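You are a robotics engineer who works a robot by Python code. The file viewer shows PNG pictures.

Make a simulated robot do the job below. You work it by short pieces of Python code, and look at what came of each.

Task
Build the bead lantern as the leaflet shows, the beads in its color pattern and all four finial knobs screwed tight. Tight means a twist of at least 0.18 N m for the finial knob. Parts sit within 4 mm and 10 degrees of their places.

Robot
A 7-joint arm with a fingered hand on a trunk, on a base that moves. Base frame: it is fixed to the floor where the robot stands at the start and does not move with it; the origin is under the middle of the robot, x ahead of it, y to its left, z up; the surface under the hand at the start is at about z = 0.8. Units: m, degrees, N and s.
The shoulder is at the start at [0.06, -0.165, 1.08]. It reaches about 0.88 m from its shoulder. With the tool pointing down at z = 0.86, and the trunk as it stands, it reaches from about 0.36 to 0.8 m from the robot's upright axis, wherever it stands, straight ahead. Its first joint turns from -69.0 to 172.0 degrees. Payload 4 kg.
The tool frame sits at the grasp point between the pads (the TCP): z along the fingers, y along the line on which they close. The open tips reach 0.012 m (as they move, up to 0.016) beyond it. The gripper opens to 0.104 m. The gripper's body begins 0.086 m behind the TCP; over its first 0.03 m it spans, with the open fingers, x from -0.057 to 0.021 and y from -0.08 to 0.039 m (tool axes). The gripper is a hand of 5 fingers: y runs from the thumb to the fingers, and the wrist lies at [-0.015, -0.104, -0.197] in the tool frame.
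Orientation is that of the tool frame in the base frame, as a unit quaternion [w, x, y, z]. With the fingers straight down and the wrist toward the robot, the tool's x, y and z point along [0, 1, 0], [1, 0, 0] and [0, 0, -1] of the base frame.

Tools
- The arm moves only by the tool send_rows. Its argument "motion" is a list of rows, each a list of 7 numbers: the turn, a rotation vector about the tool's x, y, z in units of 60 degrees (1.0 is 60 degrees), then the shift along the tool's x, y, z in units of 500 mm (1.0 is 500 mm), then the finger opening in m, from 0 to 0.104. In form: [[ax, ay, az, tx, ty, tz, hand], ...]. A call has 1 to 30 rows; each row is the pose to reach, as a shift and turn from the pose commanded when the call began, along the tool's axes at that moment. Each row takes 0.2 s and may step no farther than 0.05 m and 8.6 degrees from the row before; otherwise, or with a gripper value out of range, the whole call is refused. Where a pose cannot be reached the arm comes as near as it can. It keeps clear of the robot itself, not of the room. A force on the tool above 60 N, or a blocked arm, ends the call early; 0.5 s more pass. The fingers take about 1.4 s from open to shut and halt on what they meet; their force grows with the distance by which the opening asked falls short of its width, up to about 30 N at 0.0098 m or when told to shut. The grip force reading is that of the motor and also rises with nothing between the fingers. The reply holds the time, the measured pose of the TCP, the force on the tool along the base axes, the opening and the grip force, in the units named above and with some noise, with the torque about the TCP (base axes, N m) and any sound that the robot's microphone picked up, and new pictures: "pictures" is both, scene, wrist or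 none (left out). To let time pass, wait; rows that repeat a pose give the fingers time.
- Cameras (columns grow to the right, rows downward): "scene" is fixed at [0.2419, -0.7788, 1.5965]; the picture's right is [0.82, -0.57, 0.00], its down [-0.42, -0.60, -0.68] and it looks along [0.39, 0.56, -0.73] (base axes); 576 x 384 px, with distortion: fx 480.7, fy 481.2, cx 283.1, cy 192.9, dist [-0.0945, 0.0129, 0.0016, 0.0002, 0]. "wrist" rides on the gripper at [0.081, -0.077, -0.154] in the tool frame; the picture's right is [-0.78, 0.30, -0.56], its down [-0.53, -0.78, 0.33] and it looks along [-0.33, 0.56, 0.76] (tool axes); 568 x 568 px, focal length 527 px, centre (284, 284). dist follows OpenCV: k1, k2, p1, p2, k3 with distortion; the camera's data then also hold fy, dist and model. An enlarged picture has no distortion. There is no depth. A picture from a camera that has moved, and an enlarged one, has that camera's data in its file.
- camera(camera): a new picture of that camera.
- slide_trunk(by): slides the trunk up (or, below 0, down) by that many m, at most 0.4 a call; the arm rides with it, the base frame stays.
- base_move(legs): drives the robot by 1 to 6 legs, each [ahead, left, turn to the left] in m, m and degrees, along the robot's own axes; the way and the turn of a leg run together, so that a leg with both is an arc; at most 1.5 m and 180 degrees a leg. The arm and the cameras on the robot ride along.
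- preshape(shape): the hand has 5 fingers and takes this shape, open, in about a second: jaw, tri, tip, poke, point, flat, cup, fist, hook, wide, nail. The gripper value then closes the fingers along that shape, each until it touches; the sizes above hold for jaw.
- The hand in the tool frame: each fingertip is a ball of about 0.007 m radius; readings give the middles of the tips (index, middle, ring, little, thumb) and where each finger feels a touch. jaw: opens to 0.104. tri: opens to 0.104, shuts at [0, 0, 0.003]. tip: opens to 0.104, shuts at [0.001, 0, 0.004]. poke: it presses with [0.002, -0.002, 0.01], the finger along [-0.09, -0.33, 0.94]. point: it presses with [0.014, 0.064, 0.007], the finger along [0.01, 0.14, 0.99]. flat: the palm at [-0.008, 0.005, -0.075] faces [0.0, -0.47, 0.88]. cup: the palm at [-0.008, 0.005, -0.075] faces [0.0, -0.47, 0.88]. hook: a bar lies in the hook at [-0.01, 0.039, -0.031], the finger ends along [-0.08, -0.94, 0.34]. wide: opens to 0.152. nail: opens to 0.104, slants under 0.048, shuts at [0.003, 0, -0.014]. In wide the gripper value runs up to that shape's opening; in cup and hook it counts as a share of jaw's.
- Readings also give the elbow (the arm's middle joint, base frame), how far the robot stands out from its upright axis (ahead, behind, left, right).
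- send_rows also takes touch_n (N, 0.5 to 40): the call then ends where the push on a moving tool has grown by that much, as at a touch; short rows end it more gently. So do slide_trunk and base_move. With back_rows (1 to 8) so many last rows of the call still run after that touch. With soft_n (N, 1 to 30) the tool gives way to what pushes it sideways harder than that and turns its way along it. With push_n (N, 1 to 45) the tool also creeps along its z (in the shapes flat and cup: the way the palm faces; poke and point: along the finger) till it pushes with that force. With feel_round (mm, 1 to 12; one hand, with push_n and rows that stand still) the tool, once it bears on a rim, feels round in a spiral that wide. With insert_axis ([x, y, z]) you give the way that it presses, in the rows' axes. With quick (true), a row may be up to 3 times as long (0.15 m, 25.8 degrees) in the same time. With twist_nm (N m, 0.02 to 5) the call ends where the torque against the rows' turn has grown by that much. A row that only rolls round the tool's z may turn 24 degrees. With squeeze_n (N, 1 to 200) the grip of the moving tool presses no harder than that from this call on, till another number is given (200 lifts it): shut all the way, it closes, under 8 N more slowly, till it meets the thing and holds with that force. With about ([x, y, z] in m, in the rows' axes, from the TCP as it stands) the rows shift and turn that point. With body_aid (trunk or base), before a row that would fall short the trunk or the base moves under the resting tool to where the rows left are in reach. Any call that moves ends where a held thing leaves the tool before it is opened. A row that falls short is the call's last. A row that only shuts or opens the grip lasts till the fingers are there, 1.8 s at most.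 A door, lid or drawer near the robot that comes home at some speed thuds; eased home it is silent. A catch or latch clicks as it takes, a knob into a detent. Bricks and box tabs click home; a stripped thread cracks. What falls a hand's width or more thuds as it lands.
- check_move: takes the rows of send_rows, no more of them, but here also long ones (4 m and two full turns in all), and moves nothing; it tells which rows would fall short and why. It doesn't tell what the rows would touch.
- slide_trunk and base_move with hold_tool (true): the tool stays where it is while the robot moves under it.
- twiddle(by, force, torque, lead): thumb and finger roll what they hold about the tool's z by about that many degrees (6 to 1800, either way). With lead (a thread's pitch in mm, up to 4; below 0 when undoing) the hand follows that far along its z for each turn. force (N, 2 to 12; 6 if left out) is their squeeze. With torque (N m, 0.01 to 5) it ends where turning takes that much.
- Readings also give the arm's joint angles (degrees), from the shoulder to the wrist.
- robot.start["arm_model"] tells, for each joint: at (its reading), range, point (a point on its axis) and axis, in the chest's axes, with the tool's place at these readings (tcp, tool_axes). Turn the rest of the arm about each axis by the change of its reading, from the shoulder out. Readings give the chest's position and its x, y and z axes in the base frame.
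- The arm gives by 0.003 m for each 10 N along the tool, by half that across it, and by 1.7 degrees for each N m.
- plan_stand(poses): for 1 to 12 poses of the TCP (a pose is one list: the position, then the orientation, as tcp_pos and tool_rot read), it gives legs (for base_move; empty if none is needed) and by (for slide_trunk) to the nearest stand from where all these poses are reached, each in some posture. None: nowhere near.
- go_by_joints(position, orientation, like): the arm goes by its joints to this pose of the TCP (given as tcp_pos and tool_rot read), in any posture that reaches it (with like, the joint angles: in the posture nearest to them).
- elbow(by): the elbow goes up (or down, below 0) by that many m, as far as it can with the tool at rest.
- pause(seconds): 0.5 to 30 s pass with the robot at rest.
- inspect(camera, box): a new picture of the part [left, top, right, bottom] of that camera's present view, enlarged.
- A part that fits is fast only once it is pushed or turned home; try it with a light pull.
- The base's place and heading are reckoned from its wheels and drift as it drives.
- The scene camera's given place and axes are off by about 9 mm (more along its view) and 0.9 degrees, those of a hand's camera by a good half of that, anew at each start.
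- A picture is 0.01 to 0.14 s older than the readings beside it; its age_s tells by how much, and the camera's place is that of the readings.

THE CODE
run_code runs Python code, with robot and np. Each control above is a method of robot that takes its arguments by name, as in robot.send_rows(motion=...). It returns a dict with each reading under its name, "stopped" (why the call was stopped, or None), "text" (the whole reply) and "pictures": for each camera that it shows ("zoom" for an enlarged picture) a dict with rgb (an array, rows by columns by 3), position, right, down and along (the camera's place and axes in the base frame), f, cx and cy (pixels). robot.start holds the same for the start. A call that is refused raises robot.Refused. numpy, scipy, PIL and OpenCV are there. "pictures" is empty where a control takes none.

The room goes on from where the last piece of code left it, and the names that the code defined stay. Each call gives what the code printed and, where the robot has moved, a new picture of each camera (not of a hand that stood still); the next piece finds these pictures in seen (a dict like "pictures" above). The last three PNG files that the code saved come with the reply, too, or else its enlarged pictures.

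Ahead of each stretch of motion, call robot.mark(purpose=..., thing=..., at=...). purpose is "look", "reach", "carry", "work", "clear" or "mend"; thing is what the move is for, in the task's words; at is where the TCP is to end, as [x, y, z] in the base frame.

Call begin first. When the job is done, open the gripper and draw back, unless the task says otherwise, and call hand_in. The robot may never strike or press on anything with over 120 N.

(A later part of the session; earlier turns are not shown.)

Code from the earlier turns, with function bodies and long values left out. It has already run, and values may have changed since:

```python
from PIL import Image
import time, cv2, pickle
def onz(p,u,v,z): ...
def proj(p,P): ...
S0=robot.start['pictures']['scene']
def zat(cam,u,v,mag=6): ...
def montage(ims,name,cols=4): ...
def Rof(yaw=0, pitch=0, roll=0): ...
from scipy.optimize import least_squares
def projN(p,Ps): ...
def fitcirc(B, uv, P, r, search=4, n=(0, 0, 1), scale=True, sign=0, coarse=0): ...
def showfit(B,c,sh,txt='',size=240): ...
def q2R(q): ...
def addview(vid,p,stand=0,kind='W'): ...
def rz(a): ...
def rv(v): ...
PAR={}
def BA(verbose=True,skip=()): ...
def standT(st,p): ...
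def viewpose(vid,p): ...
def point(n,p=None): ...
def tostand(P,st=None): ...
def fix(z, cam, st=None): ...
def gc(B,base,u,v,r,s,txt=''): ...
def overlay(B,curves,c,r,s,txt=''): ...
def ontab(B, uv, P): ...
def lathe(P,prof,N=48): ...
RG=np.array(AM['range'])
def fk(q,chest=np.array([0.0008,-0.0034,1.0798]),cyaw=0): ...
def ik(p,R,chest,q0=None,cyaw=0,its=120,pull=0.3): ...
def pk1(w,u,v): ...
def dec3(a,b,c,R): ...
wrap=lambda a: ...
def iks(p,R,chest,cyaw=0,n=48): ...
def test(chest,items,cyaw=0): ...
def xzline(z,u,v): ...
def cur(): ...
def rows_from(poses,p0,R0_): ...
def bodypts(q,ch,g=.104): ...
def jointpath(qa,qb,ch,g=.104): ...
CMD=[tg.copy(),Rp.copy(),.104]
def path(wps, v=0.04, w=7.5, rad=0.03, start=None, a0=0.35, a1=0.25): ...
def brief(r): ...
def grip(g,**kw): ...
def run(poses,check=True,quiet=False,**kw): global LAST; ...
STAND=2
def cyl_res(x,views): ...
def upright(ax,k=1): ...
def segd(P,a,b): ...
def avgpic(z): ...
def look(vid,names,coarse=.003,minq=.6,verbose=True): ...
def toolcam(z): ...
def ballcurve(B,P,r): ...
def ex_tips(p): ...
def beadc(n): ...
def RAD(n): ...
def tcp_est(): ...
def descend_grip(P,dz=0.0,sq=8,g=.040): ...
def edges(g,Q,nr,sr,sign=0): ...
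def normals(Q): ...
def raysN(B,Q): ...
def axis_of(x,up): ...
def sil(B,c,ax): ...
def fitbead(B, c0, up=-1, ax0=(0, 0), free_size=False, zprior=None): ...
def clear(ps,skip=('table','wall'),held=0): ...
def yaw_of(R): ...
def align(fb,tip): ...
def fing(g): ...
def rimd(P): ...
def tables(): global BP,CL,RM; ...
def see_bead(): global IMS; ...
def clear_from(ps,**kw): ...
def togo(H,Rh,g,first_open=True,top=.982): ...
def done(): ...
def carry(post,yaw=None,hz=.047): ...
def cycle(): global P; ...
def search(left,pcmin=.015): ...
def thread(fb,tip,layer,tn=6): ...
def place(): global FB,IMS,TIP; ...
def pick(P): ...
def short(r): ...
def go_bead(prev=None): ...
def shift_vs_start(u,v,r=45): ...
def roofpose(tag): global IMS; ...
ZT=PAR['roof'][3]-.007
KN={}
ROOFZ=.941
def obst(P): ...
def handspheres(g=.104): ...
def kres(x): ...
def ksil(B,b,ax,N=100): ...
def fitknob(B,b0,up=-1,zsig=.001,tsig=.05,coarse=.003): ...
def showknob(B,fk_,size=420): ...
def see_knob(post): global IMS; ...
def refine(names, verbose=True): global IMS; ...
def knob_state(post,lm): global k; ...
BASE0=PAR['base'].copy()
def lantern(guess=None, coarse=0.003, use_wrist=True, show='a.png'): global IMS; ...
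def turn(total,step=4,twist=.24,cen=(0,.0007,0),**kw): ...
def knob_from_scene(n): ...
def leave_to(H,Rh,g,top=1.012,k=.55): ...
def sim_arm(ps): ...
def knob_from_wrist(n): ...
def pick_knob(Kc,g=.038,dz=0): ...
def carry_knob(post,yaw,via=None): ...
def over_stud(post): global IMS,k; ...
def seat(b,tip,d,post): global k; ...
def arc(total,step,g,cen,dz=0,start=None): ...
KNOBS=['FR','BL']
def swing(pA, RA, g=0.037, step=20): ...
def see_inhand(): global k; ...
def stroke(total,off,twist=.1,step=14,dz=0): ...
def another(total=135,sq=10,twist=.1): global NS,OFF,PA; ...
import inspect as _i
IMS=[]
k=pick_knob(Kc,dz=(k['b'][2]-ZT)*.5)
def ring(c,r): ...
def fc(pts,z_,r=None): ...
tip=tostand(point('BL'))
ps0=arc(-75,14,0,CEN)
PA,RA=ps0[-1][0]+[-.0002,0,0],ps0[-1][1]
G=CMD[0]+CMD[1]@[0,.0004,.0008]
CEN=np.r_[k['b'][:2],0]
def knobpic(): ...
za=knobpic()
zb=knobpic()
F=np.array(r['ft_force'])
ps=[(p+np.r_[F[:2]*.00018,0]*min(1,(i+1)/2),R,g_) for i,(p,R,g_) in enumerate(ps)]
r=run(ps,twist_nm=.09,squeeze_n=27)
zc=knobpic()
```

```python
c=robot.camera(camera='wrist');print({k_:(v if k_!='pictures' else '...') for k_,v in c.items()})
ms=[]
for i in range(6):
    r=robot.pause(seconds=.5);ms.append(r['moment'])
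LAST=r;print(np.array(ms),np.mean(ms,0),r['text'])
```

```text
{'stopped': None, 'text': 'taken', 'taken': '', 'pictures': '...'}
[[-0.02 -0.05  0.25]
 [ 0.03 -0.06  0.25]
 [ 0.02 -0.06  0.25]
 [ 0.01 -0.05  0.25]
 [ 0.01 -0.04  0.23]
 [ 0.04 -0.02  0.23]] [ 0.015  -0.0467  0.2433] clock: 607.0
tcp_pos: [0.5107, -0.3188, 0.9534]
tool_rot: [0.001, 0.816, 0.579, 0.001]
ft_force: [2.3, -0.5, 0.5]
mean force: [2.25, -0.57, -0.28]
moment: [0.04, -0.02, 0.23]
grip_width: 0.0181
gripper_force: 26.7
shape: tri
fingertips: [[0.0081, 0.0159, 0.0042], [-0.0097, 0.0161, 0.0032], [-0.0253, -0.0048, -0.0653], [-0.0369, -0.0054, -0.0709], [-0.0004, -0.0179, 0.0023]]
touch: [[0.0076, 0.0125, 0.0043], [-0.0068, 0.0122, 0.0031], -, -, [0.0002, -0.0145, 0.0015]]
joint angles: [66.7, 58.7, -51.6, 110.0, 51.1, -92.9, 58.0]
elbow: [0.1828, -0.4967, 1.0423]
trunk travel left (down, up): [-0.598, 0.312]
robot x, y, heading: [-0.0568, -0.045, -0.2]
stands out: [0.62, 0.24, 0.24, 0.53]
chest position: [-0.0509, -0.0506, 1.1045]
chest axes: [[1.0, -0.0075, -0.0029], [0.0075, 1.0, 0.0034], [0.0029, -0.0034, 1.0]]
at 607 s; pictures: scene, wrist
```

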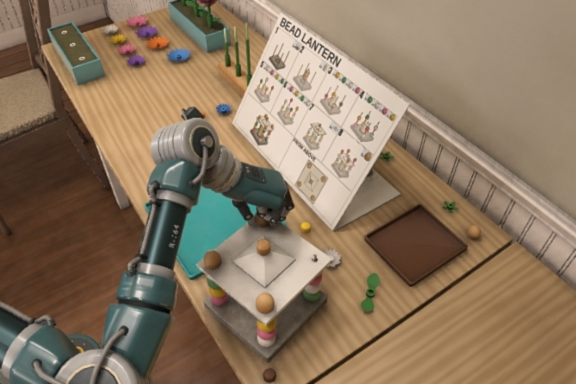

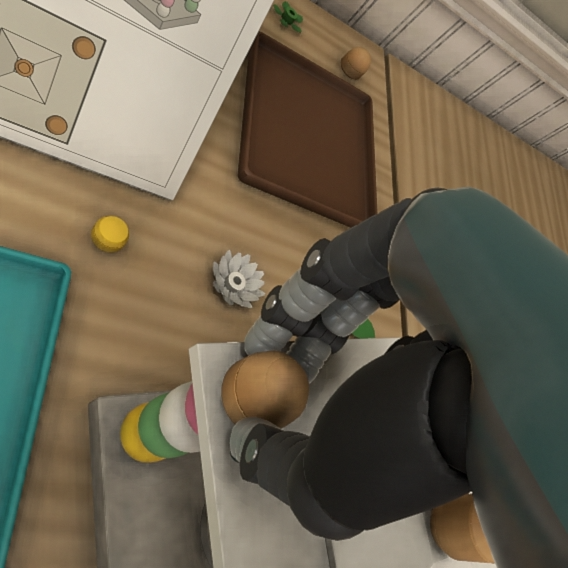

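```python
F=np.array([2.25,-.57,0])
ps=arc(18,4,0,CEN);ps=[(p+np.r_[F[:2]*.00018,0]*min(1,(i+1)/2),R,g_) for i,(p,R,g_) in enumerate(ps)]
r=run(ps,twist_nm=.10,squeeze_n=28);print(r['moment'],yaw_of(q2R(r['tool_rot'])),r['fingertips'])
zd=knobpic();Image.fromarray(np.hstack([zc,zd])).save('a.png')
def torque(n=3):
    global LAST
    ms=[LAST['moment'][2]]
    for i in range(n):
        LAST=robot.pause(seconds=.5);ms.append(LAST['moment'][2])
    print('Mz',ms,'mean %.3f'%np.mean(ms),'F',LAST['mean force'] if 'mean force' in LAST else LAST['ft_force']);return np.mean(ms)
torque(2)
```

```text
OFF by [0.0012 0.0026 0.0003]
t 609.4 tcp [0.5134, -0.3165, 0.9533] F [4.4, 4.5, -0.3] M [0.0, -0.02, 0.07] w 0.0176 gf 27.4 q [69.6, 53.6, -54.8, 108.2, 45.0, -104.8, 74.5] stopped: None
    touch: [[0.0064, 0.0099, 0.0029], [-0.0071, 0.0119, 0.0027], -, -, [0.0073, -0.0111, 0.002]]
    joints allow a turn about the tool's z of: [120.0, -220.0]
[0.0, -0.02, 0.07] -37.4333287150078 [[0.0077, 0.0128, 0.0024], [-0.0105, 0.0148, 0.0034], [-0.0253, -0.0048, -0.0653], [-0.0369, -0.0054, -0.0709], [0.0102, -0.0149, 0.0023]]
Mz [0.07, -0.01, 0.03] mean 0.030 F [3.17, -5.16, 0.23]
at 611 s; pictures: scene, wrist, a.png
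```

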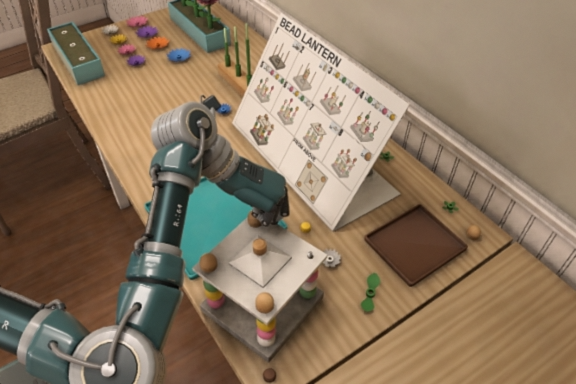

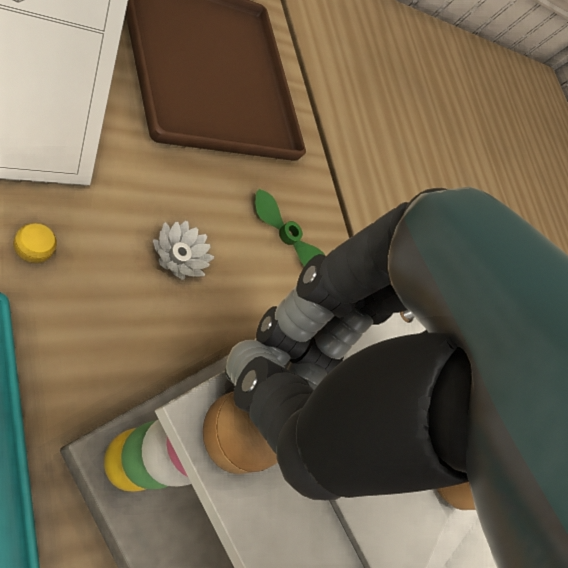

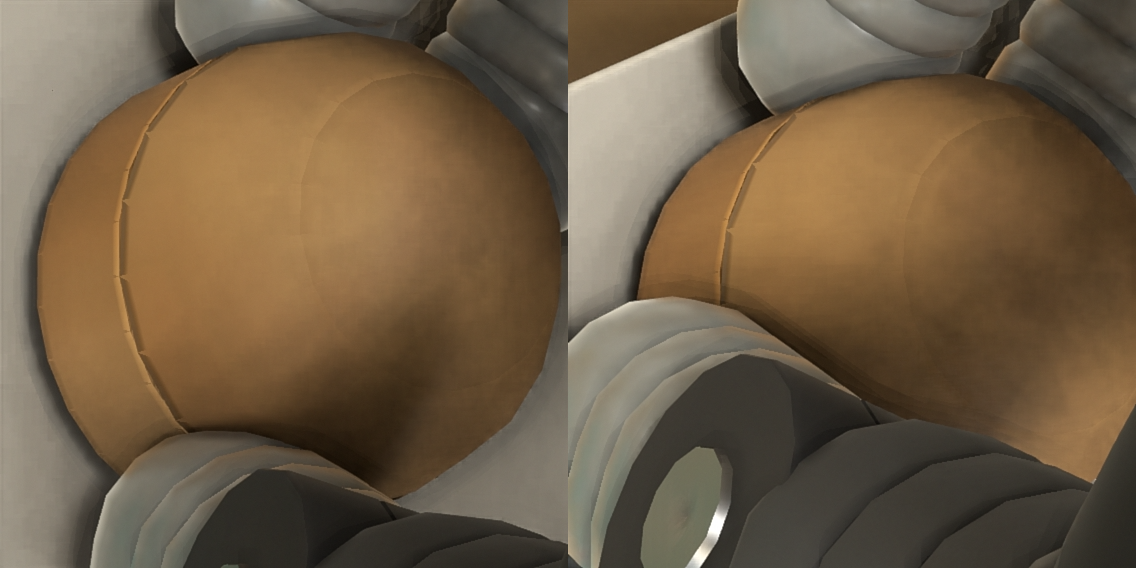

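```python
print(LAST['text'])
old=PAR['base'].copy()
z=fix(zat('scene',262,275,3),'scene');Image.fromarray(z['rgb']).save('b.png')
for n in('FL','FR','BL','BR'):print(n,tostand(point(n)),proj(z,tostand(point(n))))
```

```text
clock: 610.6
tcp_pos: [0.5127, -0.3222, 0.9542]
tool_rot: [0.003, 0.9, 0.436, 0.0]
ft_force: [3.3, -5.1, 1.3]
mean force: [3.17, -5.16, 0.23]
moment: [-0.08, -0.03, 0.03]
grip_width: 0.0076
gripper_force: 27.8
shape: tri
fingertips: [[0.0066, 0.0058, 0.0027], [-0.0086, 0.0016, -0.0013], [-0.0253, -0.0048, -0.0653], [-0.0369, -0.0054, -0.0709], [0.0127, 0.0031, -0.004]]
touch: [-, [-0.005, -0.0021, 0.005], -, -, -]
joint angles: [69.8, 53.6, -54.8, 108.2, 44.8, -105.4, 74.7]
elbow: [0.2081, -0.4775, 1.0371]
trunk travel left (down, up): [-0.598, 0.312]
robot x, y, heading: [-0.0568, -0.045, -0.2]
stands out: [0.612, 0.24, 0.24, 0.512]
chest position: [-0.0512, -0.0508, 1.1025]
chest axes: [[1.0, -0.0076, -0.0031], [0.0076, 1.0, 0.0041], [0.003, -0.0041, 1.0]]
FL [ 0.3988 -0.3454  0.9517] [140.8841 143.4645]
FR [ 0.4258 -0.4582  0.9517] [297.7333 271.9708]
BL [ 0.5116 -0.3183  0.9517] [290.0625  20.2321]
BR [ 0.5386 -0.4312  0.9517] [445.1501 130.507 ]
at 611 s; pictures: b.png
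```

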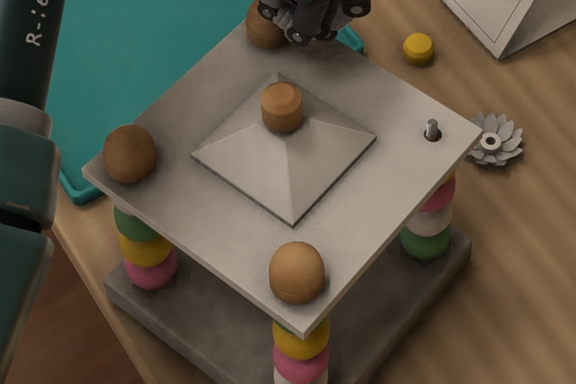

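```python
KZ=ROOFZ-.001
def lantern2(guess=None,names=('FL','FR','BL','BR')):
    global IMS
    if guess is not None: PAR['base'][:3]=guess
    base=fix(S0,'scene');ob=[];IMS=[]
    for n in names:
        P_=tostand(point(n))
        if n in KNOBS:
            P0=np.r_[P_[:2],KZ];z=fix(zat('scene',*proj(base,P0+[0,0,.013])),'scene');kk=fitknob(z,P0,up=1,zsig=1e-5,tsig=1e-4,coarse=.004)
            IMS.append(showknob(z,kk,568)[:,96:480]);print(' ',n,np.round((kk['b']-P0)*1000,2),kk['inl'])
            if kk['inl'][0]>.6:ob.append((n,kk['b']))
        else:
            z=zat('scene',*proj(base,P_));zf=fix(z,'scene');ppm=zf['f']/((P_-zf['position'])@zf['along'])
            Ph=np.r_[P_[:2],ROOFZ];c,s,q,sh=fitcirc(zf,projN(zf,[Ph])[0],Ph,.0049,search=3,coarse=int(.004*ppm),sign=1)
            if q<.6 or abs(s-1)>.08: print(' ',n,'hole not found');continue
            P2=np.r_[onz(zf,*c,ROOFZ)[:2],P_[2]];c,s,q,sh=fitcirc(zf,projN(zf,[P2])[0],P2,.00197,search=2,coarse=3,scale=False)
            Pm=onz(zf,*c,P_[2]);print(' ',n,np.round((Pm-P_)*1000,2),q)
            if q>.5:ob.append((n,Pm))
    b0=PAR['base'].copy()
    def f(x):
        p=dict(PAR);p['base']=np.r_[x,b0[3:]]
        return np.r_[np.concatenate([(tostand(point(n,p))-Pm)[:2]/(.0004 if n in KNOBS else .0002) for n,Pm in ob]),(x-b0[:3])/[.005,.005,.05]]
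    rr=least_squares(f,b0[:3],x_scale=.001);PAR['base'][:3]=rr.x
    if IMS:Image.fromarray(np.hstack(IMS)).save('c.png')
    print('lantern moved mm',(rr.x[:2]-BASE0[:2])*1000,'deg %.2f'%np.degrees(rr.x[2]-BASE0[2]),np.round(rr.fun[:-3],1))
FLm=onz(z,130,154,KZ+.013);BRm=onz(z,432,135,ROOFZ)
M,b=standT(STAND,PAR);FLw=M@FLm+b;BRw=M@BRm+b
c=(FLw+BRw)/2;d0=point('BR')-point('FL');d1=BRw-FLw
lantern2(np.r_[c[:2],old[2]+np.arctan2(d1[1],d1[0])-np.arctan2(d0[1],d0[0])],names=('FL','FR','BR'))
p,R=cur();PB=np.r_[tostand(point('BL'))[:2],KZ];print(PB,R.T@(PB-p))
```

```text
FL [ 1.12  2.69 -0.  ] (0.66, 1.0)
  FR [ 0.26  2.28 -0.  ] (0.75, 0.9642857142857143)
  BR [0.55 1.26 0.  ] 0.5694444444444444
lantern moved mm [-8.5474  2.2635] deg 17.45 [ 0.3 -0.2 -0.1  0.  -0.1  0.1]
[ 0.5022 -0.3117  0.94  ] [ 0.0018 -0.0148  0.0141]
at 611 s; pictures: c.png
```

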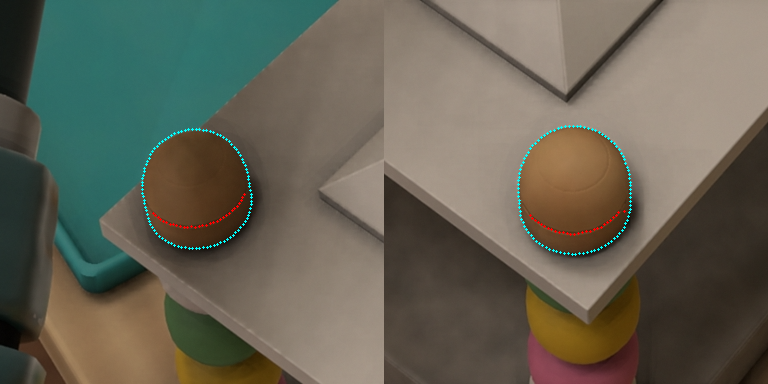

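```python
p,R=cur();CMD[0],CMD[1]=p,Rof(yaw_of(R));R=CMD[1];y0=yaw_of(R);g=.037;Rh=Rof(25)
a=R@[0,.003,0];H=PB+[0,0,.047]-Rh@[.0012,.0012,0]
p1=p+a+[0,0,.012];p2=p+a+[0,0,.03]
ps=[(p1,R,0),(p2,R,.01)]+path([(np.r_[(p2[:2]+H[:2])/2,.992],Rof((y0+25)/2),g),(H,Rh,g)],v=.03,rad=[.005],start=(p2,R,.01))
for q in ps:print(q[0],round(yaw_of(q[1])),q[2])
sv=list(CMD);CMD[:]=list(ps[1]);print({a_:b for a_,b in clear(ps[2:]).items() if b<.05});CMD[:]=sv;print(sim_arm(ps))
robot.mark(purpose='mend',thing='finial knob',at=(PB+[0,0,.014]).tolist())
r=run(ps,squeeze_n=8);short(r)
lantern2(names=('FL','FR','BR'));PB=np.r_[tostand(point('BL'))[:2],KZ]
def over_knob(PB):
    base=fix(avgpic(robot.camera(camera='wrist')['pictures']['wrist']),'wrist');z=fix(avgpic(zat('wrist',*proj(base,PB+[0,0,.013]),4)),'wrist')
    kb=fitknob(z,PB,up=1,zsig=.0005,tsig=.003,coarse=.004);print(kb['b'],(kb['b']-PB)*1000,kb['inl']);Image.fromarray(showknob(z,kb,568)).save('a.png');return kb
kb=over_knob(PB)
```

```text
[ 0.5151 -0.3241  0.9662] -38 0
[ 0.5151 -0.3241  0.9842] -38 0.01
[ 0.5145 -0.3236  0.9848] -36 0.012210526315789474
[ 0.5134 -0.3227  0.9861] -31 0.01663157894736839
[ 0.5118 -0.3215  0.9879] -23 0.022947368421052557
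[ 0.5102 -0.3202  0.9896] -16 0.02926315789473672
[ 0.5086 -0.3189  0.9905] -8 0.03557894736842087
[ 0.5071 -0.3177  0.9905] -1 0.037
[ 0.5055 -0.3164  0.9899] 6 0.037
[ 0.504  -0.3152  0.9888] 14 0.037
[ 0.5028 -0.3143  0.9879] 19 0.037
[ 0.502  -0.3136  0.9873] 23 0.037
[ 0.5016 -0.3133  0.987 ] 25 0.037
{'posts': 0.018, 'stack': 0.041, 'roof': 0.032, 'handle': 0.033, 'knobs': 0.004}
({}, 'margin', 6, [67.0, 64.0, -46.0, 103.0, 79.0, -79.0, 9.0], [0.16, -0.52, 1.05])
OFF by [-0.      0.0025 -0.0016]
t 613.6 tcp [0.5016, -0.3108, 0.9854] F [-0.3, 0.0, 0.3] M [-0.02, -0.01, 0.01] w 0.0365 gf 0.1 q [66.5, 63.6, -45.5, 103.3, 79.0, -78.0, 7.9] stopped: None
    joints allow a turn about the tool's z of: [180.0, -160.0]
  t 613.6 tcp [0.5016, -0.3108, 0.9854] F [-0.3, 0.0, 0.3] w 0.0365 gf 0.1 q [66, 64, -46, 103, 79, -78, 8] el [0.16, -0.51, 1.05] [] 
  FL [-0.19 -0.03 -0.  ] (0.72, 1.0)
  FR [ 0.11  0.04 -0.  ] (0.76, 0.9642857142857143)
  BR [-0.03  0.1   0.  ] 0.5694444444444444
lantern moved mm [-8.6147  2.2986] deg 17.52 [ 0.2 -0.  -0.2 -0.1  0.   0.1]
[ 0.5032 -0.3126  0.9392] [ 1.1332 -1.002  -0.791 ] (0.89, 1.0)
at 614 s; pictures: scene, wrist, c.png, a.png
```

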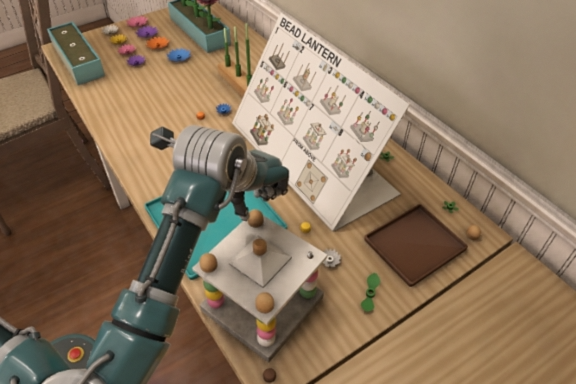

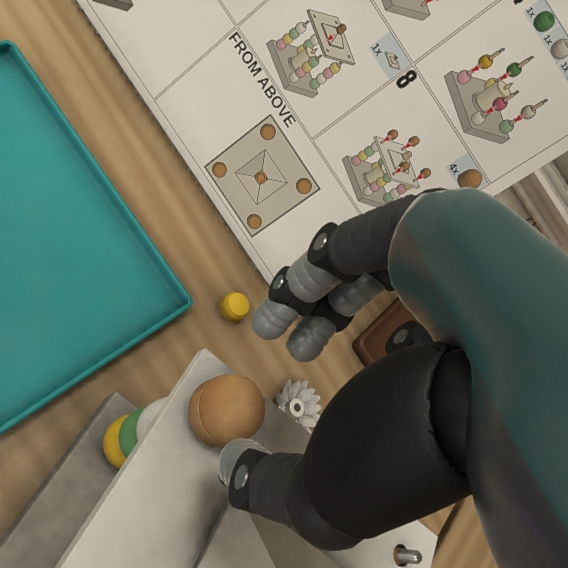

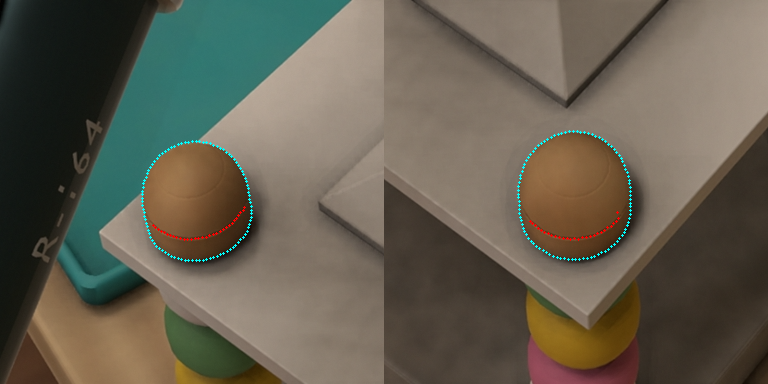

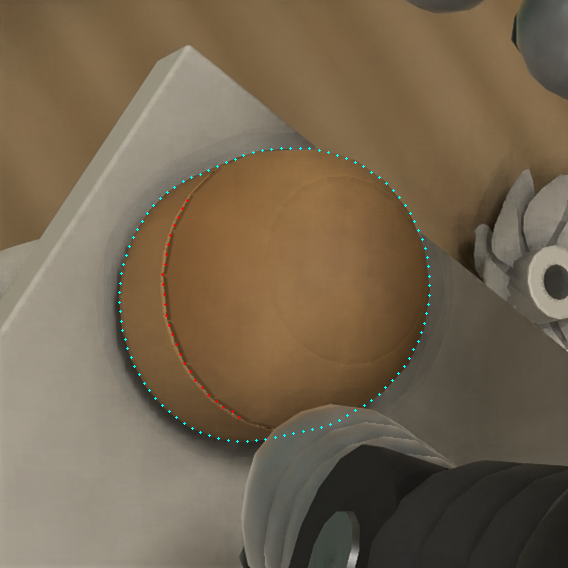

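```python
TGT=np.array([.0014,.0012,.0140])
def down_and_grip(kb,post,sq=25,g=.037):
    global tip,CEN
    p,R=tcp_est();err=p-CMD[0];Kb=kb['b']
    G=Kb-CMD[1]@TGT-np.r_[err[:2]*.6,err[2]*.6]
    r=run([(np.r_[G[:2],CMD[0][2]-.01],CMD[1],g),(G,CMD[1],g)],touch_n=4,quiet=True);short(r);assert not r['stopped']
    tip=tostand(point(post));see_inhand();d=k['b']-TGT;assert np.abs(d).max()<.004
    G=CMD[0]+CMD[1]@(d*[.9,.9,.6])
    r=run([(G,CMD[1],.032),(G,CMD[1],0)],squeeze_n=sq,quiet=True);short(r);print(r['moment'],r['fingertips'])
    see_inhand();CEN=np.r_[k['b'][:2],0];return r
r=down_and_grip(kb,'BL');za=knobpic()
```

```text
OFF by [-0.0017  0.0041 -0.001 ]
  t 615.4 tcp [0.5005, -0.3122, 0.9529] F [0.9, -0.7, 0.3] w 0.0365 gf 0.1 q [62, 65, -46, 104, 78, -74, 8] el [0.14, -0.51, 1.04] [] 
   in tool [-0.3761  0.8939 14.4062] bottom - tip [  0.4438  -0.1974 -13.4194]
OFF by [-0.0008  0.0039 -0.0018]
  t 617.3 tcp [0.5018, -0.314, 0.9519] F [1.9, -0.5, 0.1] w 0.0197 gf 25.2 q [62, 65, -46, 104, 78, -73, 7] el [0.15, -0.51, 1.04] ['touch: [[0.0074, 0.0141, 0.0036], [-0.0048, 0.0127, 0.0052], -, -, [0.0015, -0.0138, 0.0023]]'] 
[0.04, -0.03, -0.05] [[0.0088, 0.0165, 0.0049], [-0.0091, 0.0154, 0.0036], [-0.025, -0.0058, -0.0615], [-0.0355, -0.0074, -0.0682], [0.0013, -0.0178, 0.0018]]
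   in tool [ 1.9934  0.9443 13.4754] bottom - tip [ -0.2626   0.0387 -13.1019]
at 617 s; pictures: scene, wrist, b.png
```

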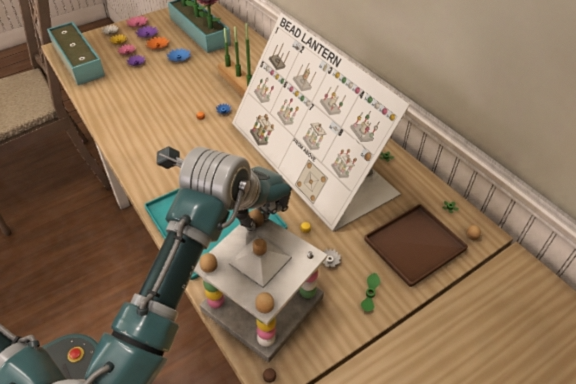

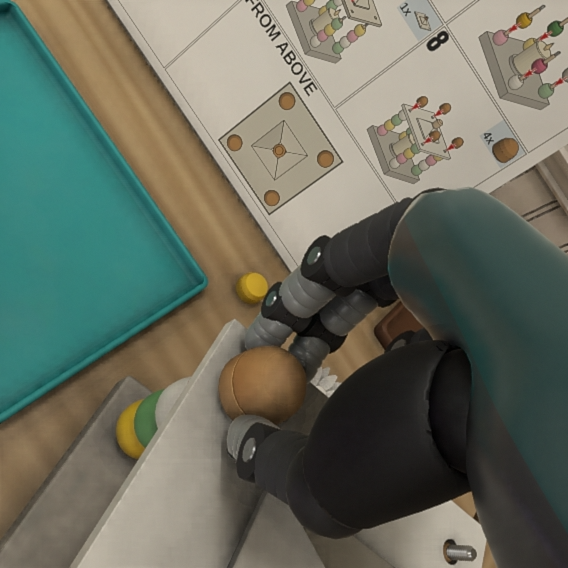

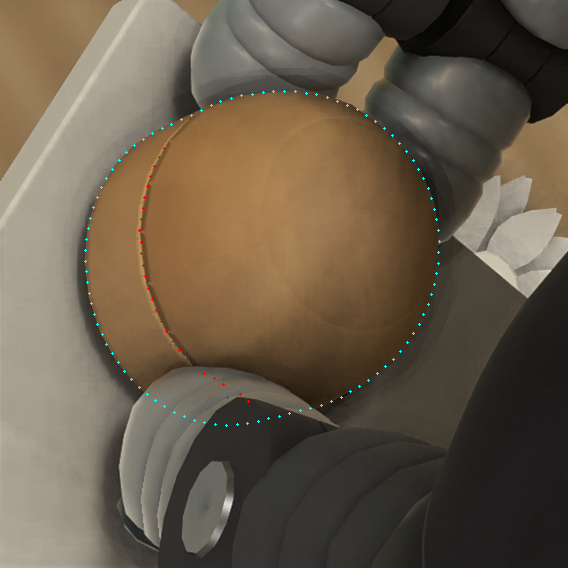

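```python
F=np.array(r['ft_force'])
ps=arc(20,4,0,CEN);ps=[(p+(np.r_[F[:2]*.00015,0]+[0,.001,0])*min(1,(i+1)/4),R,g_) for i,(p,R,g_) in enumerate(ps)]
r=run(ps,twist_nm=.27);print(r['moment'],yaw_of(q2R(r['tool_rot'])),r['fingertips'])
zb=knobpic();Image.fromarray(np.hstack([za,zb])).save('a.png')
```

```text
OFF by [-0.0009  0.0039 -0.0005]
t 619.3 tcp [0.5013, -0.3129, 0.9532] F [2.2, 2.4, 0.0] M [0.06, -0.07, 0.26] w 0.018 gf 24.9 q [62.7, 64.0, -47.5, 109.6, 64.2, -78.8, 32.1] stopped: None
    touch: [[0.0068, 0.0125, 0.0043], [-0.006, 0.0119, 0.003], -, -, [-0.0037, -0.0125, 0.0017]]
    joints allow a turn about the tool's z of: [150.0, -180.0]
[0.06, -0.07, 0.26] 5.914842751881498 [[0.01, 0.0151, 0.004], [-0.0078, 0.016, 0.0041], [-0.0253, -0.0051, -0.0648], [-0.0369, -0.0057, -0.0707], [-0.0052, -0.0167, 0.0014]]
at 619 s; pictures: scene, wrist, a.png
```

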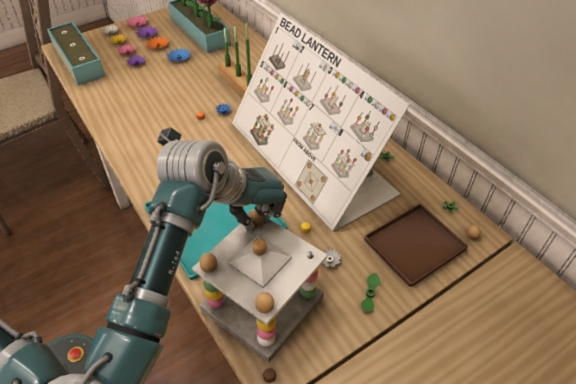

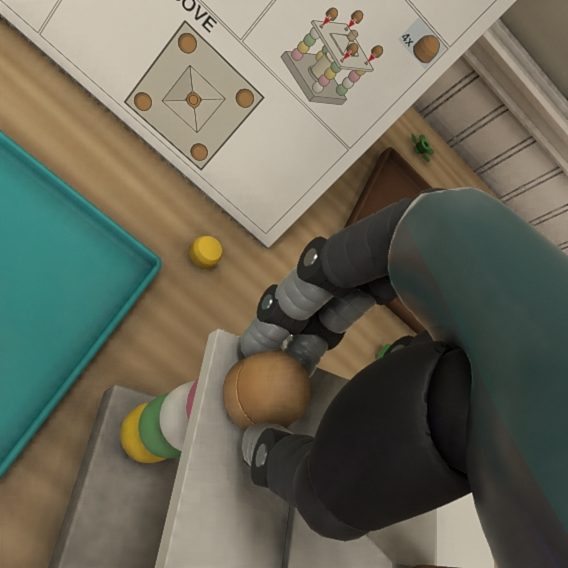

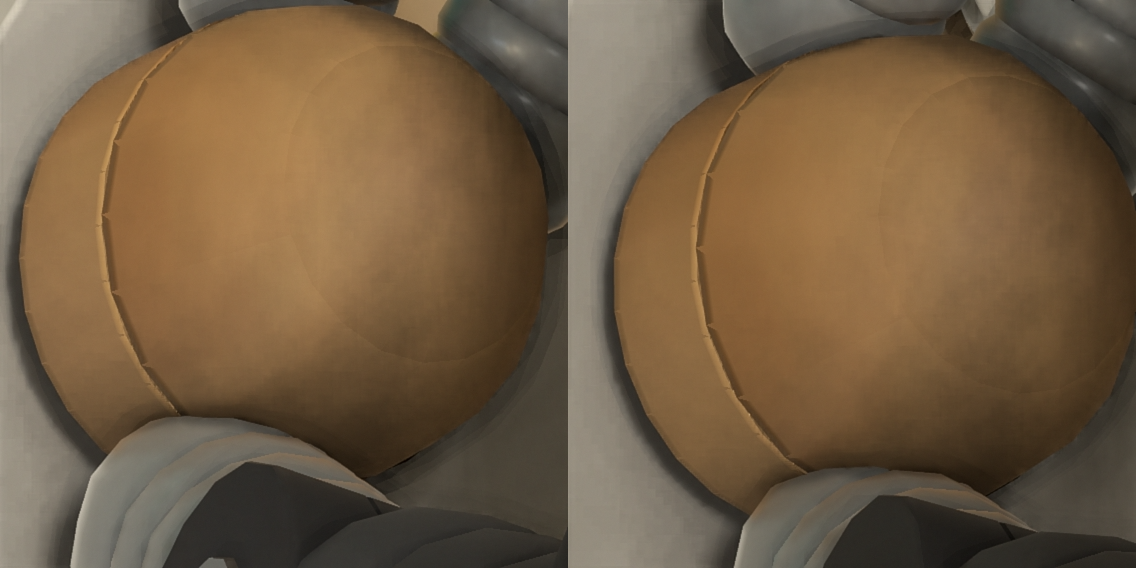

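```python
robot.mark(purpose='clear',thing='finial knob',at=CMD[0].tolist())
r=grip(.037,quiet=True);short(r);print(r['moment'])
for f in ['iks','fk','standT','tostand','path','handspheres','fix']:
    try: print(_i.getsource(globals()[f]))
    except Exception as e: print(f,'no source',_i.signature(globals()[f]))
print(PAR)
IMS=[];print(knob_from_scene('k2'));montage(IMS,'a.png',1)
```

```text
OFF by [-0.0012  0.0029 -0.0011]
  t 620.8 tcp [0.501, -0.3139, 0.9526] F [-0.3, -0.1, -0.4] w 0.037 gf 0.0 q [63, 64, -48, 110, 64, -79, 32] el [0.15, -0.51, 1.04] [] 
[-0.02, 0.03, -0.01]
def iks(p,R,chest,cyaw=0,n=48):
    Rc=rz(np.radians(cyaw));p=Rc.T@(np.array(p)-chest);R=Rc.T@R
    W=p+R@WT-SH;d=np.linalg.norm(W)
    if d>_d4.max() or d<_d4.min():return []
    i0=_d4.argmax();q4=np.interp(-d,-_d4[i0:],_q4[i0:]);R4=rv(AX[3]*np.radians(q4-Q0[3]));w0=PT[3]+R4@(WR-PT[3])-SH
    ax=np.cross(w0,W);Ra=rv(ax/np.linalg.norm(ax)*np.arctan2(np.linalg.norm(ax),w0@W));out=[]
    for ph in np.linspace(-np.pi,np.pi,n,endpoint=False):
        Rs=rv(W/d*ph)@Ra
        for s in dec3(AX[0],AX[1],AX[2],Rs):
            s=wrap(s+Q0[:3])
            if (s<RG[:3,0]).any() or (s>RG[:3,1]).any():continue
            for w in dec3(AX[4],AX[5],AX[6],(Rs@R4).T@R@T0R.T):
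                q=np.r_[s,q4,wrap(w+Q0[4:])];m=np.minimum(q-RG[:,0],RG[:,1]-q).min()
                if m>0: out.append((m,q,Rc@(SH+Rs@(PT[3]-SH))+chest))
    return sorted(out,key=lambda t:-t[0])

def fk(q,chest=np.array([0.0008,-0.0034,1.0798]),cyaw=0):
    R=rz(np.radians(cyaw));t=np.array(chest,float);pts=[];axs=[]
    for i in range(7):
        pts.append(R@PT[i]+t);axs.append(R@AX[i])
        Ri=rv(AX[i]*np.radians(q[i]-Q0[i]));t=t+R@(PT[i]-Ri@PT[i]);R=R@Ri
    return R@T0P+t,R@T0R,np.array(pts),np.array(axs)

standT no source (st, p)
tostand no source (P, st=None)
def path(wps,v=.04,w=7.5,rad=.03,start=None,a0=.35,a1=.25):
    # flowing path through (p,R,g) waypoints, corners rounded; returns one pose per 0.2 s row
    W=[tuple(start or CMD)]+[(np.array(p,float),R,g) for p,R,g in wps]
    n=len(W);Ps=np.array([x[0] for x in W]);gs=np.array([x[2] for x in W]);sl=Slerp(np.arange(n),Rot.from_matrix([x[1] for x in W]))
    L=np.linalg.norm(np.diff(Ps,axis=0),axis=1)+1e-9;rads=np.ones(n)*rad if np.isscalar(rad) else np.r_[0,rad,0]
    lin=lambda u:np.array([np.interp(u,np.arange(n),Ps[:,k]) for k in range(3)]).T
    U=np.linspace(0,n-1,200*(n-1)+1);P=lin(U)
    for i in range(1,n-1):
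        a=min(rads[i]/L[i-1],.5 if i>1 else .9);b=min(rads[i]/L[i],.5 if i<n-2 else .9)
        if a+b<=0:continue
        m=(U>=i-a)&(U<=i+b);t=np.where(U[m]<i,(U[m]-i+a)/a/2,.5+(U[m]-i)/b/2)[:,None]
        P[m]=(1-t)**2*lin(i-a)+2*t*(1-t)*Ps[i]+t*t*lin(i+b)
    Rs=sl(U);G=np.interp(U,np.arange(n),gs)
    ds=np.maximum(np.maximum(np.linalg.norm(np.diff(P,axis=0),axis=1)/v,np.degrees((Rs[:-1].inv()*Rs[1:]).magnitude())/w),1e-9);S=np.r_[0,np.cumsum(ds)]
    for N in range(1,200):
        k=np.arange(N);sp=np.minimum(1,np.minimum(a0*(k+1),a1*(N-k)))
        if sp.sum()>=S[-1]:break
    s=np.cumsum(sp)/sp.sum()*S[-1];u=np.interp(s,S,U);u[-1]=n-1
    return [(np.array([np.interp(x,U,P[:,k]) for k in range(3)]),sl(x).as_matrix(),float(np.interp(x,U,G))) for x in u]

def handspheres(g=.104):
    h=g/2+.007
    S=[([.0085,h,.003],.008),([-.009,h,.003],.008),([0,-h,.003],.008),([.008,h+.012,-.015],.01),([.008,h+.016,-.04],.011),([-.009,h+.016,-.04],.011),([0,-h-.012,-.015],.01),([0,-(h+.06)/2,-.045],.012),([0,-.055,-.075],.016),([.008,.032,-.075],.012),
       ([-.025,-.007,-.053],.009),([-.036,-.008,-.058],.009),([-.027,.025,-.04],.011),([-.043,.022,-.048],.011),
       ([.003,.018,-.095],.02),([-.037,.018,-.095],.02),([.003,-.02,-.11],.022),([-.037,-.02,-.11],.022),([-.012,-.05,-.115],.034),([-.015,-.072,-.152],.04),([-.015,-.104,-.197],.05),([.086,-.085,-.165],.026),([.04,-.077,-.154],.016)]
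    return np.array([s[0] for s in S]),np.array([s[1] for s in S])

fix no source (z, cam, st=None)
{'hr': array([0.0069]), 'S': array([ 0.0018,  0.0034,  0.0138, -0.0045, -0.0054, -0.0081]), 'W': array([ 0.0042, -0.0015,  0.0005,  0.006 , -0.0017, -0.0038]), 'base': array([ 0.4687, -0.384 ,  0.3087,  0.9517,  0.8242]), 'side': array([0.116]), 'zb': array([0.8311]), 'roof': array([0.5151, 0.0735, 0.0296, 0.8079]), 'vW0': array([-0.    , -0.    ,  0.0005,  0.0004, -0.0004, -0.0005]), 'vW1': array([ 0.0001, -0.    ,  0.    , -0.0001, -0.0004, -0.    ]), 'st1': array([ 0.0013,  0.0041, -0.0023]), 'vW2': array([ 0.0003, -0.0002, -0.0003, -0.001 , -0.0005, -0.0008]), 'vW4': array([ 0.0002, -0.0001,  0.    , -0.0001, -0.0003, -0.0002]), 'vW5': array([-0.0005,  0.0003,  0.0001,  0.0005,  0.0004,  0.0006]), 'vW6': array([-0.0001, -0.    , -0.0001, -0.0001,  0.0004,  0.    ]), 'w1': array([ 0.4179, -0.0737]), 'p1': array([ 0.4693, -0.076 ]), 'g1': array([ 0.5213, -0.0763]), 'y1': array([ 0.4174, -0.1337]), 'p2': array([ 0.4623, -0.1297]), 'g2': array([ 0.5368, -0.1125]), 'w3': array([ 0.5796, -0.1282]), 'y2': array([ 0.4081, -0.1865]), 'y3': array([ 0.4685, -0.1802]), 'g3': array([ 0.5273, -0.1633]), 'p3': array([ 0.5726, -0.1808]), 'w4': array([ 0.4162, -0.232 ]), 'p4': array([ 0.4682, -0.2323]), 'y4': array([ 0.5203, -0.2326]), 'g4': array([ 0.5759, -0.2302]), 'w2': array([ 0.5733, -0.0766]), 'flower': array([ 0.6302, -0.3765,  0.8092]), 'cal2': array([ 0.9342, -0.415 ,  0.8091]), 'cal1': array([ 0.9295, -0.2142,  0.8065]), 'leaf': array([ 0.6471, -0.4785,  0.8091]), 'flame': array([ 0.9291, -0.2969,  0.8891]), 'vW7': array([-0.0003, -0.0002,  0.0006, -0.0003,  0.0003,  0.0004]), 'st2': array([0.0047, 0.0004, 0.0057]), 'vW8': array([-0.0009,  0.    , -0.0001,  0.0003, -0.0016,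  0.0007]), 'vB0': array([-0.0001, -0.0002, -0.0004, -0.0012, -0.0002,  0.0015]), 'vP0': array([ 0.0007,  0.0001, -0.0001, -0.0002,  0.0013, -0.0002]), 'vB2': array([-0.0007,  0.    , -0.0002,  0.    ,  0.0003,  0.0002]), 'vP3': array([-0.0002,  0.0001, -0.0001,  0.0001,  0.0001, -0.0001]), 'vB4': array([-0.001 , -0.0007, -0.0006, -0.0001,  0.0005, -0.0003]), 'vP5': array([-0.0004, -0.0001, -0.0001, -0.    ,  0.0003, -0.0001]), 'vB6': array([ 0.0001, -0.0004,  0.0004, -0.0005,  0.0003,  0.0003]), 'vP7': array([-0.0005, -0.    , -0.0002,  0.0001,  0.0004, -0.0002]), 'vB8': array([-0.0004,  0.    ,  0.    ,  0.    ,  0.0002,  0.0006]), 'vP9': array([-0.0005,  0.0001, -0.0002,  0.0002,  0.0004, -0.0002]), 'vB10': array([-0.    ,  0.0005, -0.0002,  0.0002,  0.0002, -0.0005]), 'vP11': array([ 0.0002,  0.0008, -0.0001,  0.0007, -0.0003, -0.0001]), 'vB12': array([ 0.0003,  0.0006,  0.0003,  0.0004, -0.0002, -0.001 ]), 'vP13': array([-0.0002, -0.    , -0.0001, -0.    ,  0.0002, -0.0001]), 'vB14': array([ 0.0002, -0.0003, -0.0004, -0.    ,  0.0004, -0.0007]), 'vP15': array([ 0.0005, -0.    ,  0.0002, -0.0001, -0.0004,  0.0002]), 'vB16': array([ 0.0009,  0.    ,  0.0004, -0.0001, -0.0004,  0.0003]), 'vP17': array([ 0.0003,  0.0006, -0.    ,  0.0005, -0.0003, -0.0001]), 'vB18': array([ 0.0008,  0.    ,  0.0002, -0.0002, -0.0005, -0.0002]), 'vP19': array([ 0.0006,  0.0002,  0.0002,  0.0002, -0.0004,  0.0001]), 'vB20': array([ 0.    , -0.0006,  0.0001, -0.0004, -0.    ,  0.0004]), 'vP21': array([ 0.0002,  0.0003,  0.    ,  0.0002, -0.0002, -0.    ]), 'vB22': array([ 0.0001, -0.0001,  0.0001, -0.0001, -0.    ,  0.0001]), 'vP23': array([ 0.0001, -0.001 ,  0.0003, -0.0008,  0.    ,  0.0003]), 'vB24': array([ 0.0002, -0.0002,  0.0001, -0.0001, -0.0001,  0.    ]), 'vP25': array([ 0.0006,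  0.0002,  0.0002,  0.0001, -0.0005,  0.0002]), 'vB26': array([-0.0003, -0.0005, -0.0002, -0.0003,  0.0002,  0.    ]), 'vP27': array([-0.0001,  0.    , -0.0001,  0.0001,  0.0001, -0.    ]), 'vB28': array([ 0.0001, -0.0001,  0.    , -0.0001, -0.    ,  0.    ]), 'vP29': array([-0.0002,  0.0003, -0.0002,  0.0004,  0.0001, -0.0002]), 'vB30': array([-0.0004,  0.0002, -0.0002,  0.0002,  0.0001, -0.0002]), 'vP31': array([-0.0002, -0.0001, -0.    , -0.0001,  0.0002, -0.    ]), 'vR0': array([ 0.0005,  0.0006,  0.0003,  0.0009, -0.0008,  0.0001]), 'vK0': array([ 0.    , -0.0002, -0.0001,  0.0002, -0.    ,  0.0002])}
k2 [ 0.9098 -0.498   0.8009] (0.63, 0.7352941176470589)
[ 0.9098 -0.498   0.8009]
at 621 s; pictures: scene, wrist, a.png
```

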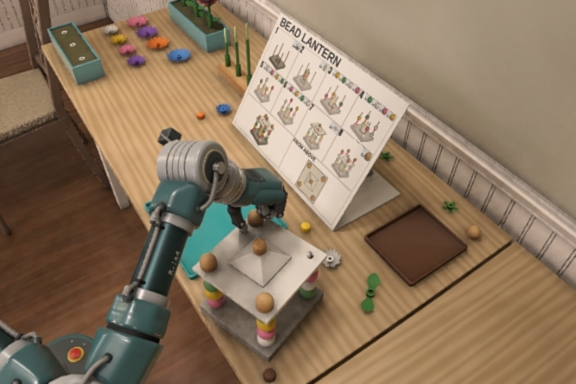

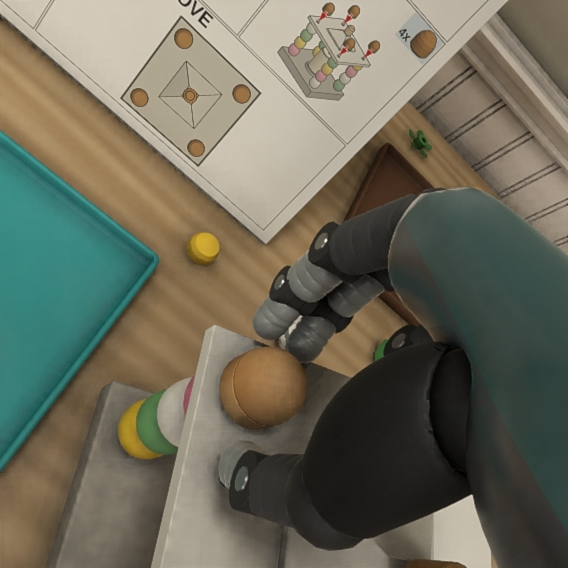

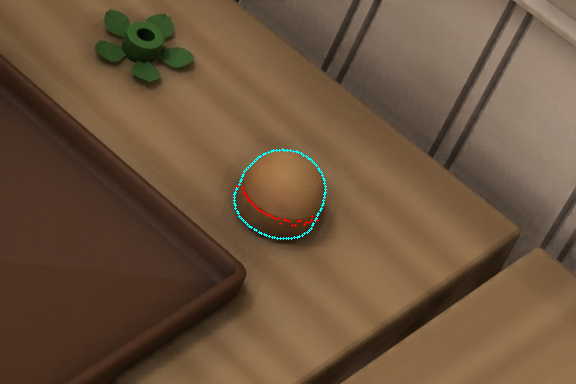

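```python
S={n:tostand(point(n)) for n in('FL','FR','BL','BR')};print(S)
def best(p,yaw,ch,zmin=1.08):
    s=[x for x in iks(p,Rof(yaw),ch,n=36) if x[2][2]>zmin]
    return round(s[0][0]) if s else -1
for bx,by,cz in((.14,-.05,1.10),(.16,-.05,1.15),(.18,-.05,1.2),(.2,-.05,1.25),(.14,-.15,1.10),(.17,-.15,1.2),(.2,-.15,1.3),(.2,0,1.15)):
    ch=np.array([bx+.005,by-.005,cz]);print((bx,by,cz),'k2',[best(KN['k2']+[0,0,.0135],y,ch) for y in(-60,-40,-20,0,20,40)])
    for n in('BR','FR','FL'):print('     ',n,[best(S[n]+[0,0,.002],y,ch) for y in range(-80,141,20)])
```

```text
{'FL': array([ 0.3913, -0.3463,  0.9517]), 'FR': array([ 0.4259, -0.457 ,  0.9517]), 'BL': array([ 0.502 , -0.3116,  0.9517]), 'BR': array([ 0.5367, -0.4224,  0.9517])}
(0.14, -0.05, 1.1) k2 [-1, -1, -1, -1, -1, -1]
      BR [15, 11, 9, 11, 15, 22, 29, 37, 41, 33, 24, 20]
      FR [-1, -1, -1, 2, 8, 15, 22, 29, 32, 30, 27, 25]
      FL [-1, -1, -1, -1, -1, -1, 0, 6, 12, 15, 18, 18]
(0.16, -0.05, 1.15) k2 [-1, 23, 23, -1, -1, -1]
      BR [11, 6, 5, 7, 12, 18, 26, 33, 40, 37, 30, 24]
      FR [-1, -1, -1, -1, 6, 13, 20, 26, 31, 33, 29, 28]
      FL [-1, -1, -1, -1, -1, -1, -1, 4, 8, 12, 14, 14]
(0.18, -0.05, 1.2) k2 [10, 28, 28, -1, -1, -1]
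      BR [8, 4, 3, 5, 10, 17, 24, 31, 38, 41, 35, 28]
      FR [-1, -1, -1, -1, 5, 12, 19, 25, 30, 33, 33, 32]
      FL [-1, -1, -1, -1, -1, -1, -1, 3, 7, 10, 12, 12]
(0.2, -0.05, 1.25) k2 [15, 29, 28, -1, -1, -1]
      BR [7, 3, 3, 5, 10, 16, 24, 31, 37, 41, 33, 24]
      FR [-1, -1, -1, 1, 7, 14, 20, 26, 30, 33, 33, 32]
      FL [-1, -1, -1, -1, -1, -1, -1, 4, 8, 10, 12, 11]
(0.14, -0.15, 1.1) k2 [19, 31, 31, 34, -1, -1]
      BR [12, 6, 2, 1, 4, 9, 16, 23, 30, 36, 30, 24]
      FR [-1, -1, -1, -1, -1, -1, 5, 12, 17, 22, 25, 25]
      FL [-1, -1, -1, -1, -1, -1, -1, -1, -1, 3, 7, 10]
(0.17, -0.15, 1.2) k2 [29, 41, 44, 38, 21, -1]
      BR [6, 0, -1, -1, -1, 4, 11, 18, 25, 31, 31, 22]
      FR [-1, -1, -1, -1, -1, -1, 2, 9, 14, 18, 20, 20]
      FL [-1, -1, -1, -1, -1, -1, -1, -1, -1, -1, 2, 4]
(0.2, -0.15, 1.3) k2 [19, 34, 37, 31, -1, -1]
      BR [8, 3, -1, -1, 2, 7, 13, 20, 26, 31, 35, 36]
      FR [-1, -1, -1, -1, -1, 2, 7, 12, 17, 20, 21, 21]
      FL [-1, -1, -1, -1, -1, -1, -1, -1, -1, 2, 5, 7]
(0.2, 0, 1.15) k2 [29, 36, 34, 17, -1, -1]
      BR [8, 5, 5, 9, 15, 22, 29, 37, 38, 33, 28, 26]
      FR [-1, -1, 1, 6, 13, 20, 27, 30, 30, 32, 32, 31]
      FL [-1, -1, -1, -1, -1, -1, 4, 9, 13, 15, 16, 15]
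at 621 s; pictures: none, as the robot has not moved
```

```python
base=fix(S0,'scene');print('left leg foot',onz(base,128,205,0),onz(base,118,208,0),'table edge',onz(base,150,215,ZT),onz(base,255,380,ZT),onz(base,60,75,ZT))
def sim2(ps,q,ch,cy=-.4,verbose=False):
    q=np.array(q,float);out={};M,b=standT(STAND,PAR);qs=[]
    for p,R,g in ps:
        for it in range(8):
            P_,Rc_,pts,axs=fk(q,ch,cy);e=np.r_[p-P_,.3*cv2.Rodrigues(R@Rc_.T)[0].ravel()];J=np.r_[np.cross(axs,P_-pts).T,.3*axs.T]
            q=q+np.degrees(J.T@np.linalg.solve(J@J.T+1e-5*np.eye(6),e))
        qs.append(np.minimum(q-RG[:,0],RG[:,1]-q).min())
        A=np.r_[np.linspace(pts[3],pts[5],8),np.linspace(pts[1],pts[3],5)];rad=np.r_[[.07,.06,.05,.04,.035,.035,.04,.045],[.06]*4+[.07]]
        o={k_:round(float((d-rad).min()),3) for k_,d in obst(A@M.T+b).items()}
        for k_,d in o.items(): out[k_]=min(out.get(k_,9),d)
        if verbose:print(np.round(p,3),round(yaw_of(R)),np.round(q),np.round(pts[3],2),{k_:v for k_,v in o.items() if v<.06})
    return {k_:v for k_,v in out.items() if v<.08},round(min(qs)),q,np.round(pts[3],2)
ch0=np.array(LAST['chest position']);q0=np.array(LAST['joint angles']);ch0=ch0+np.array(LAST['tcp_pos'])-fk(q0,ch0,-.4)[0]
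D=np.array([.255,.03,0]);g=.038
p,R=CMD[0].copy(),CMD[1]
W1=np.array([.60,-.525,1.0]);R1=Rof(-30)
psA=path([(np.r_[p[:2],1.022],R,g),(np.r_[.58,-.43,1.025],Rof(-15),g),(W1,R1,g)],v=.045,rad=[.03,.05])
sv=list(CMD);CMD[:]=list(psA[1]);print({a_:b for a_,b in clear(psA[2:]).items() if b<.06});CMD[:]=sv
o,m,q1,el=sim2(psA,q0,ch0,verbose=True);print(o,m,q1,el)
for t in(.25,.5,.75,1):
    print(t,sim2([(W1+D*t,R1,g)],q1,ch0+D*t)[0],end=' ');CMD[:]=[W1+D*t,R1,g];print({a_:b for a_,b in clear([tuple(CMD)],skip=('table',)).items() if b<.08})
H=KN['k2']+[0,0,.052];Rh=Rof(-35)
psB=path([(H+[0,0,.04],Rh,g),(H,Rh,g)],v=.045,rad=[.03])+[(H-[0,0,.039],Rh,g)]
print({a_:b for a_,b in clear(psB,skip=('table',)).items() if b<.08});CMD[:]=sv
o,m,q2,el=sim2(psB,q1,ch0+D,verbose=True);print(o,m,q2,el)
```

```text
left leg foot [0.4678 0.7652 0.    ] [0.4238 0.7739 0.    ] table edge [ 0.3815 -0.0668  0.8009] [ 0.3769 -0.4954  0.8009] [0.3774 0.5959 0.8009]
{'posts': 0.043, 'roof': 0.052, 'handle': 0.04, 'knobs': 0.029}
[ 0.502 -0.317  0.967] 5 [ 65.  64. -47. 109.  65. -81.  32.] [ 0.16 -0.51  1.04] {}
[ 0.502 -0.317  0.995] 5 [ 68.  62. -46. 107.  67. -85.  31.] [ 0.17 -0.51  1.05] {}
[ 0.514 -0.334  1.022] 2 [ 72.  61. -45. 103.  67. -88.  30.] [ 0.18 -0.51  1.06] {}
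[ 0.536 -0.366  1.023] -4 [ 73.  60. -46.  97.  64. -88.  30.] [ 0.18 -0.5   1.06] {}
[ 0.558 -0.398  1.024] -9 [ 75.  58. -47.  90.  61. -88.  30.] [ 0.19 -0.5   1.07] {}
[ 0.576 -0.433  1.021] -15 [ 76.  57. -48.  83.  57. -87.  30.] [ 0.2  -0.49  1.07] {}
[ 0.588 -0.469  1.015] -21 [ 77.  56. -48.  76.  54. -86.  30.] [ 0.2  -0.49  1.07] {}
[ 0.594 -0.497  1.007] -26 [ 77.  56. -49.  72.  52. -84.  31.] [ 0.2  -0.49  1.07] {}
[ 0.598 -0.516  1.002] -29 [ 77.  56. -49.  69.  51. -84.  31.] [ 0.21 -0.49  1.07] {}
[ 0.6   -0.525  1.   ] -30 [ 77.  55. -49.  67.  50. -83.  31.] [ 0.21 -0.49  1.07] {}
{} 27 [ 77.3718  55.3606 -48.9978  66.7354  50.2276 -82.9936  30.8736] [ 0.21 -0.49  1.07]
0.25 {} {}
0.5 {'posts': 0.076, 'roof': 0.079, 'knobs': 0.063} {}
0.75 {'posts': 0.048, 'stack': 0.069, 'roof': 0.06, 'handle': 0.052, 'knobs': 0.034} {}
1 {'posts': 0.05, 'stack': 0.07, 'roof': 0.06, 'handle': 0.031, 'knobs': 0.037} {}
{'leaflet': 0.049, 'wall': 0.04}
[ 0.862 -0.495  0.986] -31 [ 76.  54. -49.  65.  49. -81.  32.] [ 0.47 -0.45  1.07] {'posts': 0.047, 'roof': 0.055, 'handle': 0.026, 'knobs': 0.034}
[ 0.876 -0.496  0.958] -32 [ 75.  52. -50.  62.  48. -78.  33.] [ 0.47 -0.45  1.06] {'posts': 0.043, 'roof': 0.046, 'handle': 0.014, 'knobs': 0.029}
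[ 0.897 -0.497  0.918] -34 [ 73.  49. -51.  55.  46. -73.  34.] [ 0.49 -0.43  1.05] {'posts': 0.032, 'stack': 0.048, 'roof': 0.035, 'handle': -0.001, 'knobs': 0.029}
[ 0.908 -0.498  0.886] -35 [ 72.  46. -52.  51.  44. -69.  35.] [ 0.5  -0.42  1.04] {'posts': 0.019, 'candle': 0.054, 'stack': 0.037, 'roof': 0.025, 'handle': -0.011, 'knobs': 0.029}
[ 0.91  -0.498  0.864] -35 [ 70.  45. -52.  49.  44. -66.  35.] [ 0.5  -0.42  1.03] {'posts': 0.011, 'candle': 0.045, 'stack': 0.028, 'roof': 0.017, 'handle': -0.018, 'knobs': 0.025}
[ 0.91  -0.498  0.853] -35 [ 69.  45. -53.  49.  44. -65.  36.] [ 0.5  -0.42  1.02] {'posts': 0.008, 'candle': 0.041, 'stack': 0.024, 'roof': 0.012, 'handle': -0.022, 'knobs': 0.022}
[ 0.91  -0.498  0.814] -35 [ 66.  44. -53.  47.  43. -61.  36.] [ 0.5  -0.41  1.01] {'posts': -0.006, 'candle': 0.026, 'stack': 0.011, 'roof': -0.002, 'handle': -0.033, 'knobs': 0.015}
{'leaflet': 0.079, 'posts': -0.006, 'candle': 0.026, 'stack': 0.011, 'roof': -0.002, 'handle': -0.033, 'knobs': 0.015} 34 [ 65.7686  44.0203 -52.9079  46.8215  43.3517 -60.9132  36.4828] [ 0.5  -0.41  1.01]
at 621 s; pictures: none, as the robot has not moved
```

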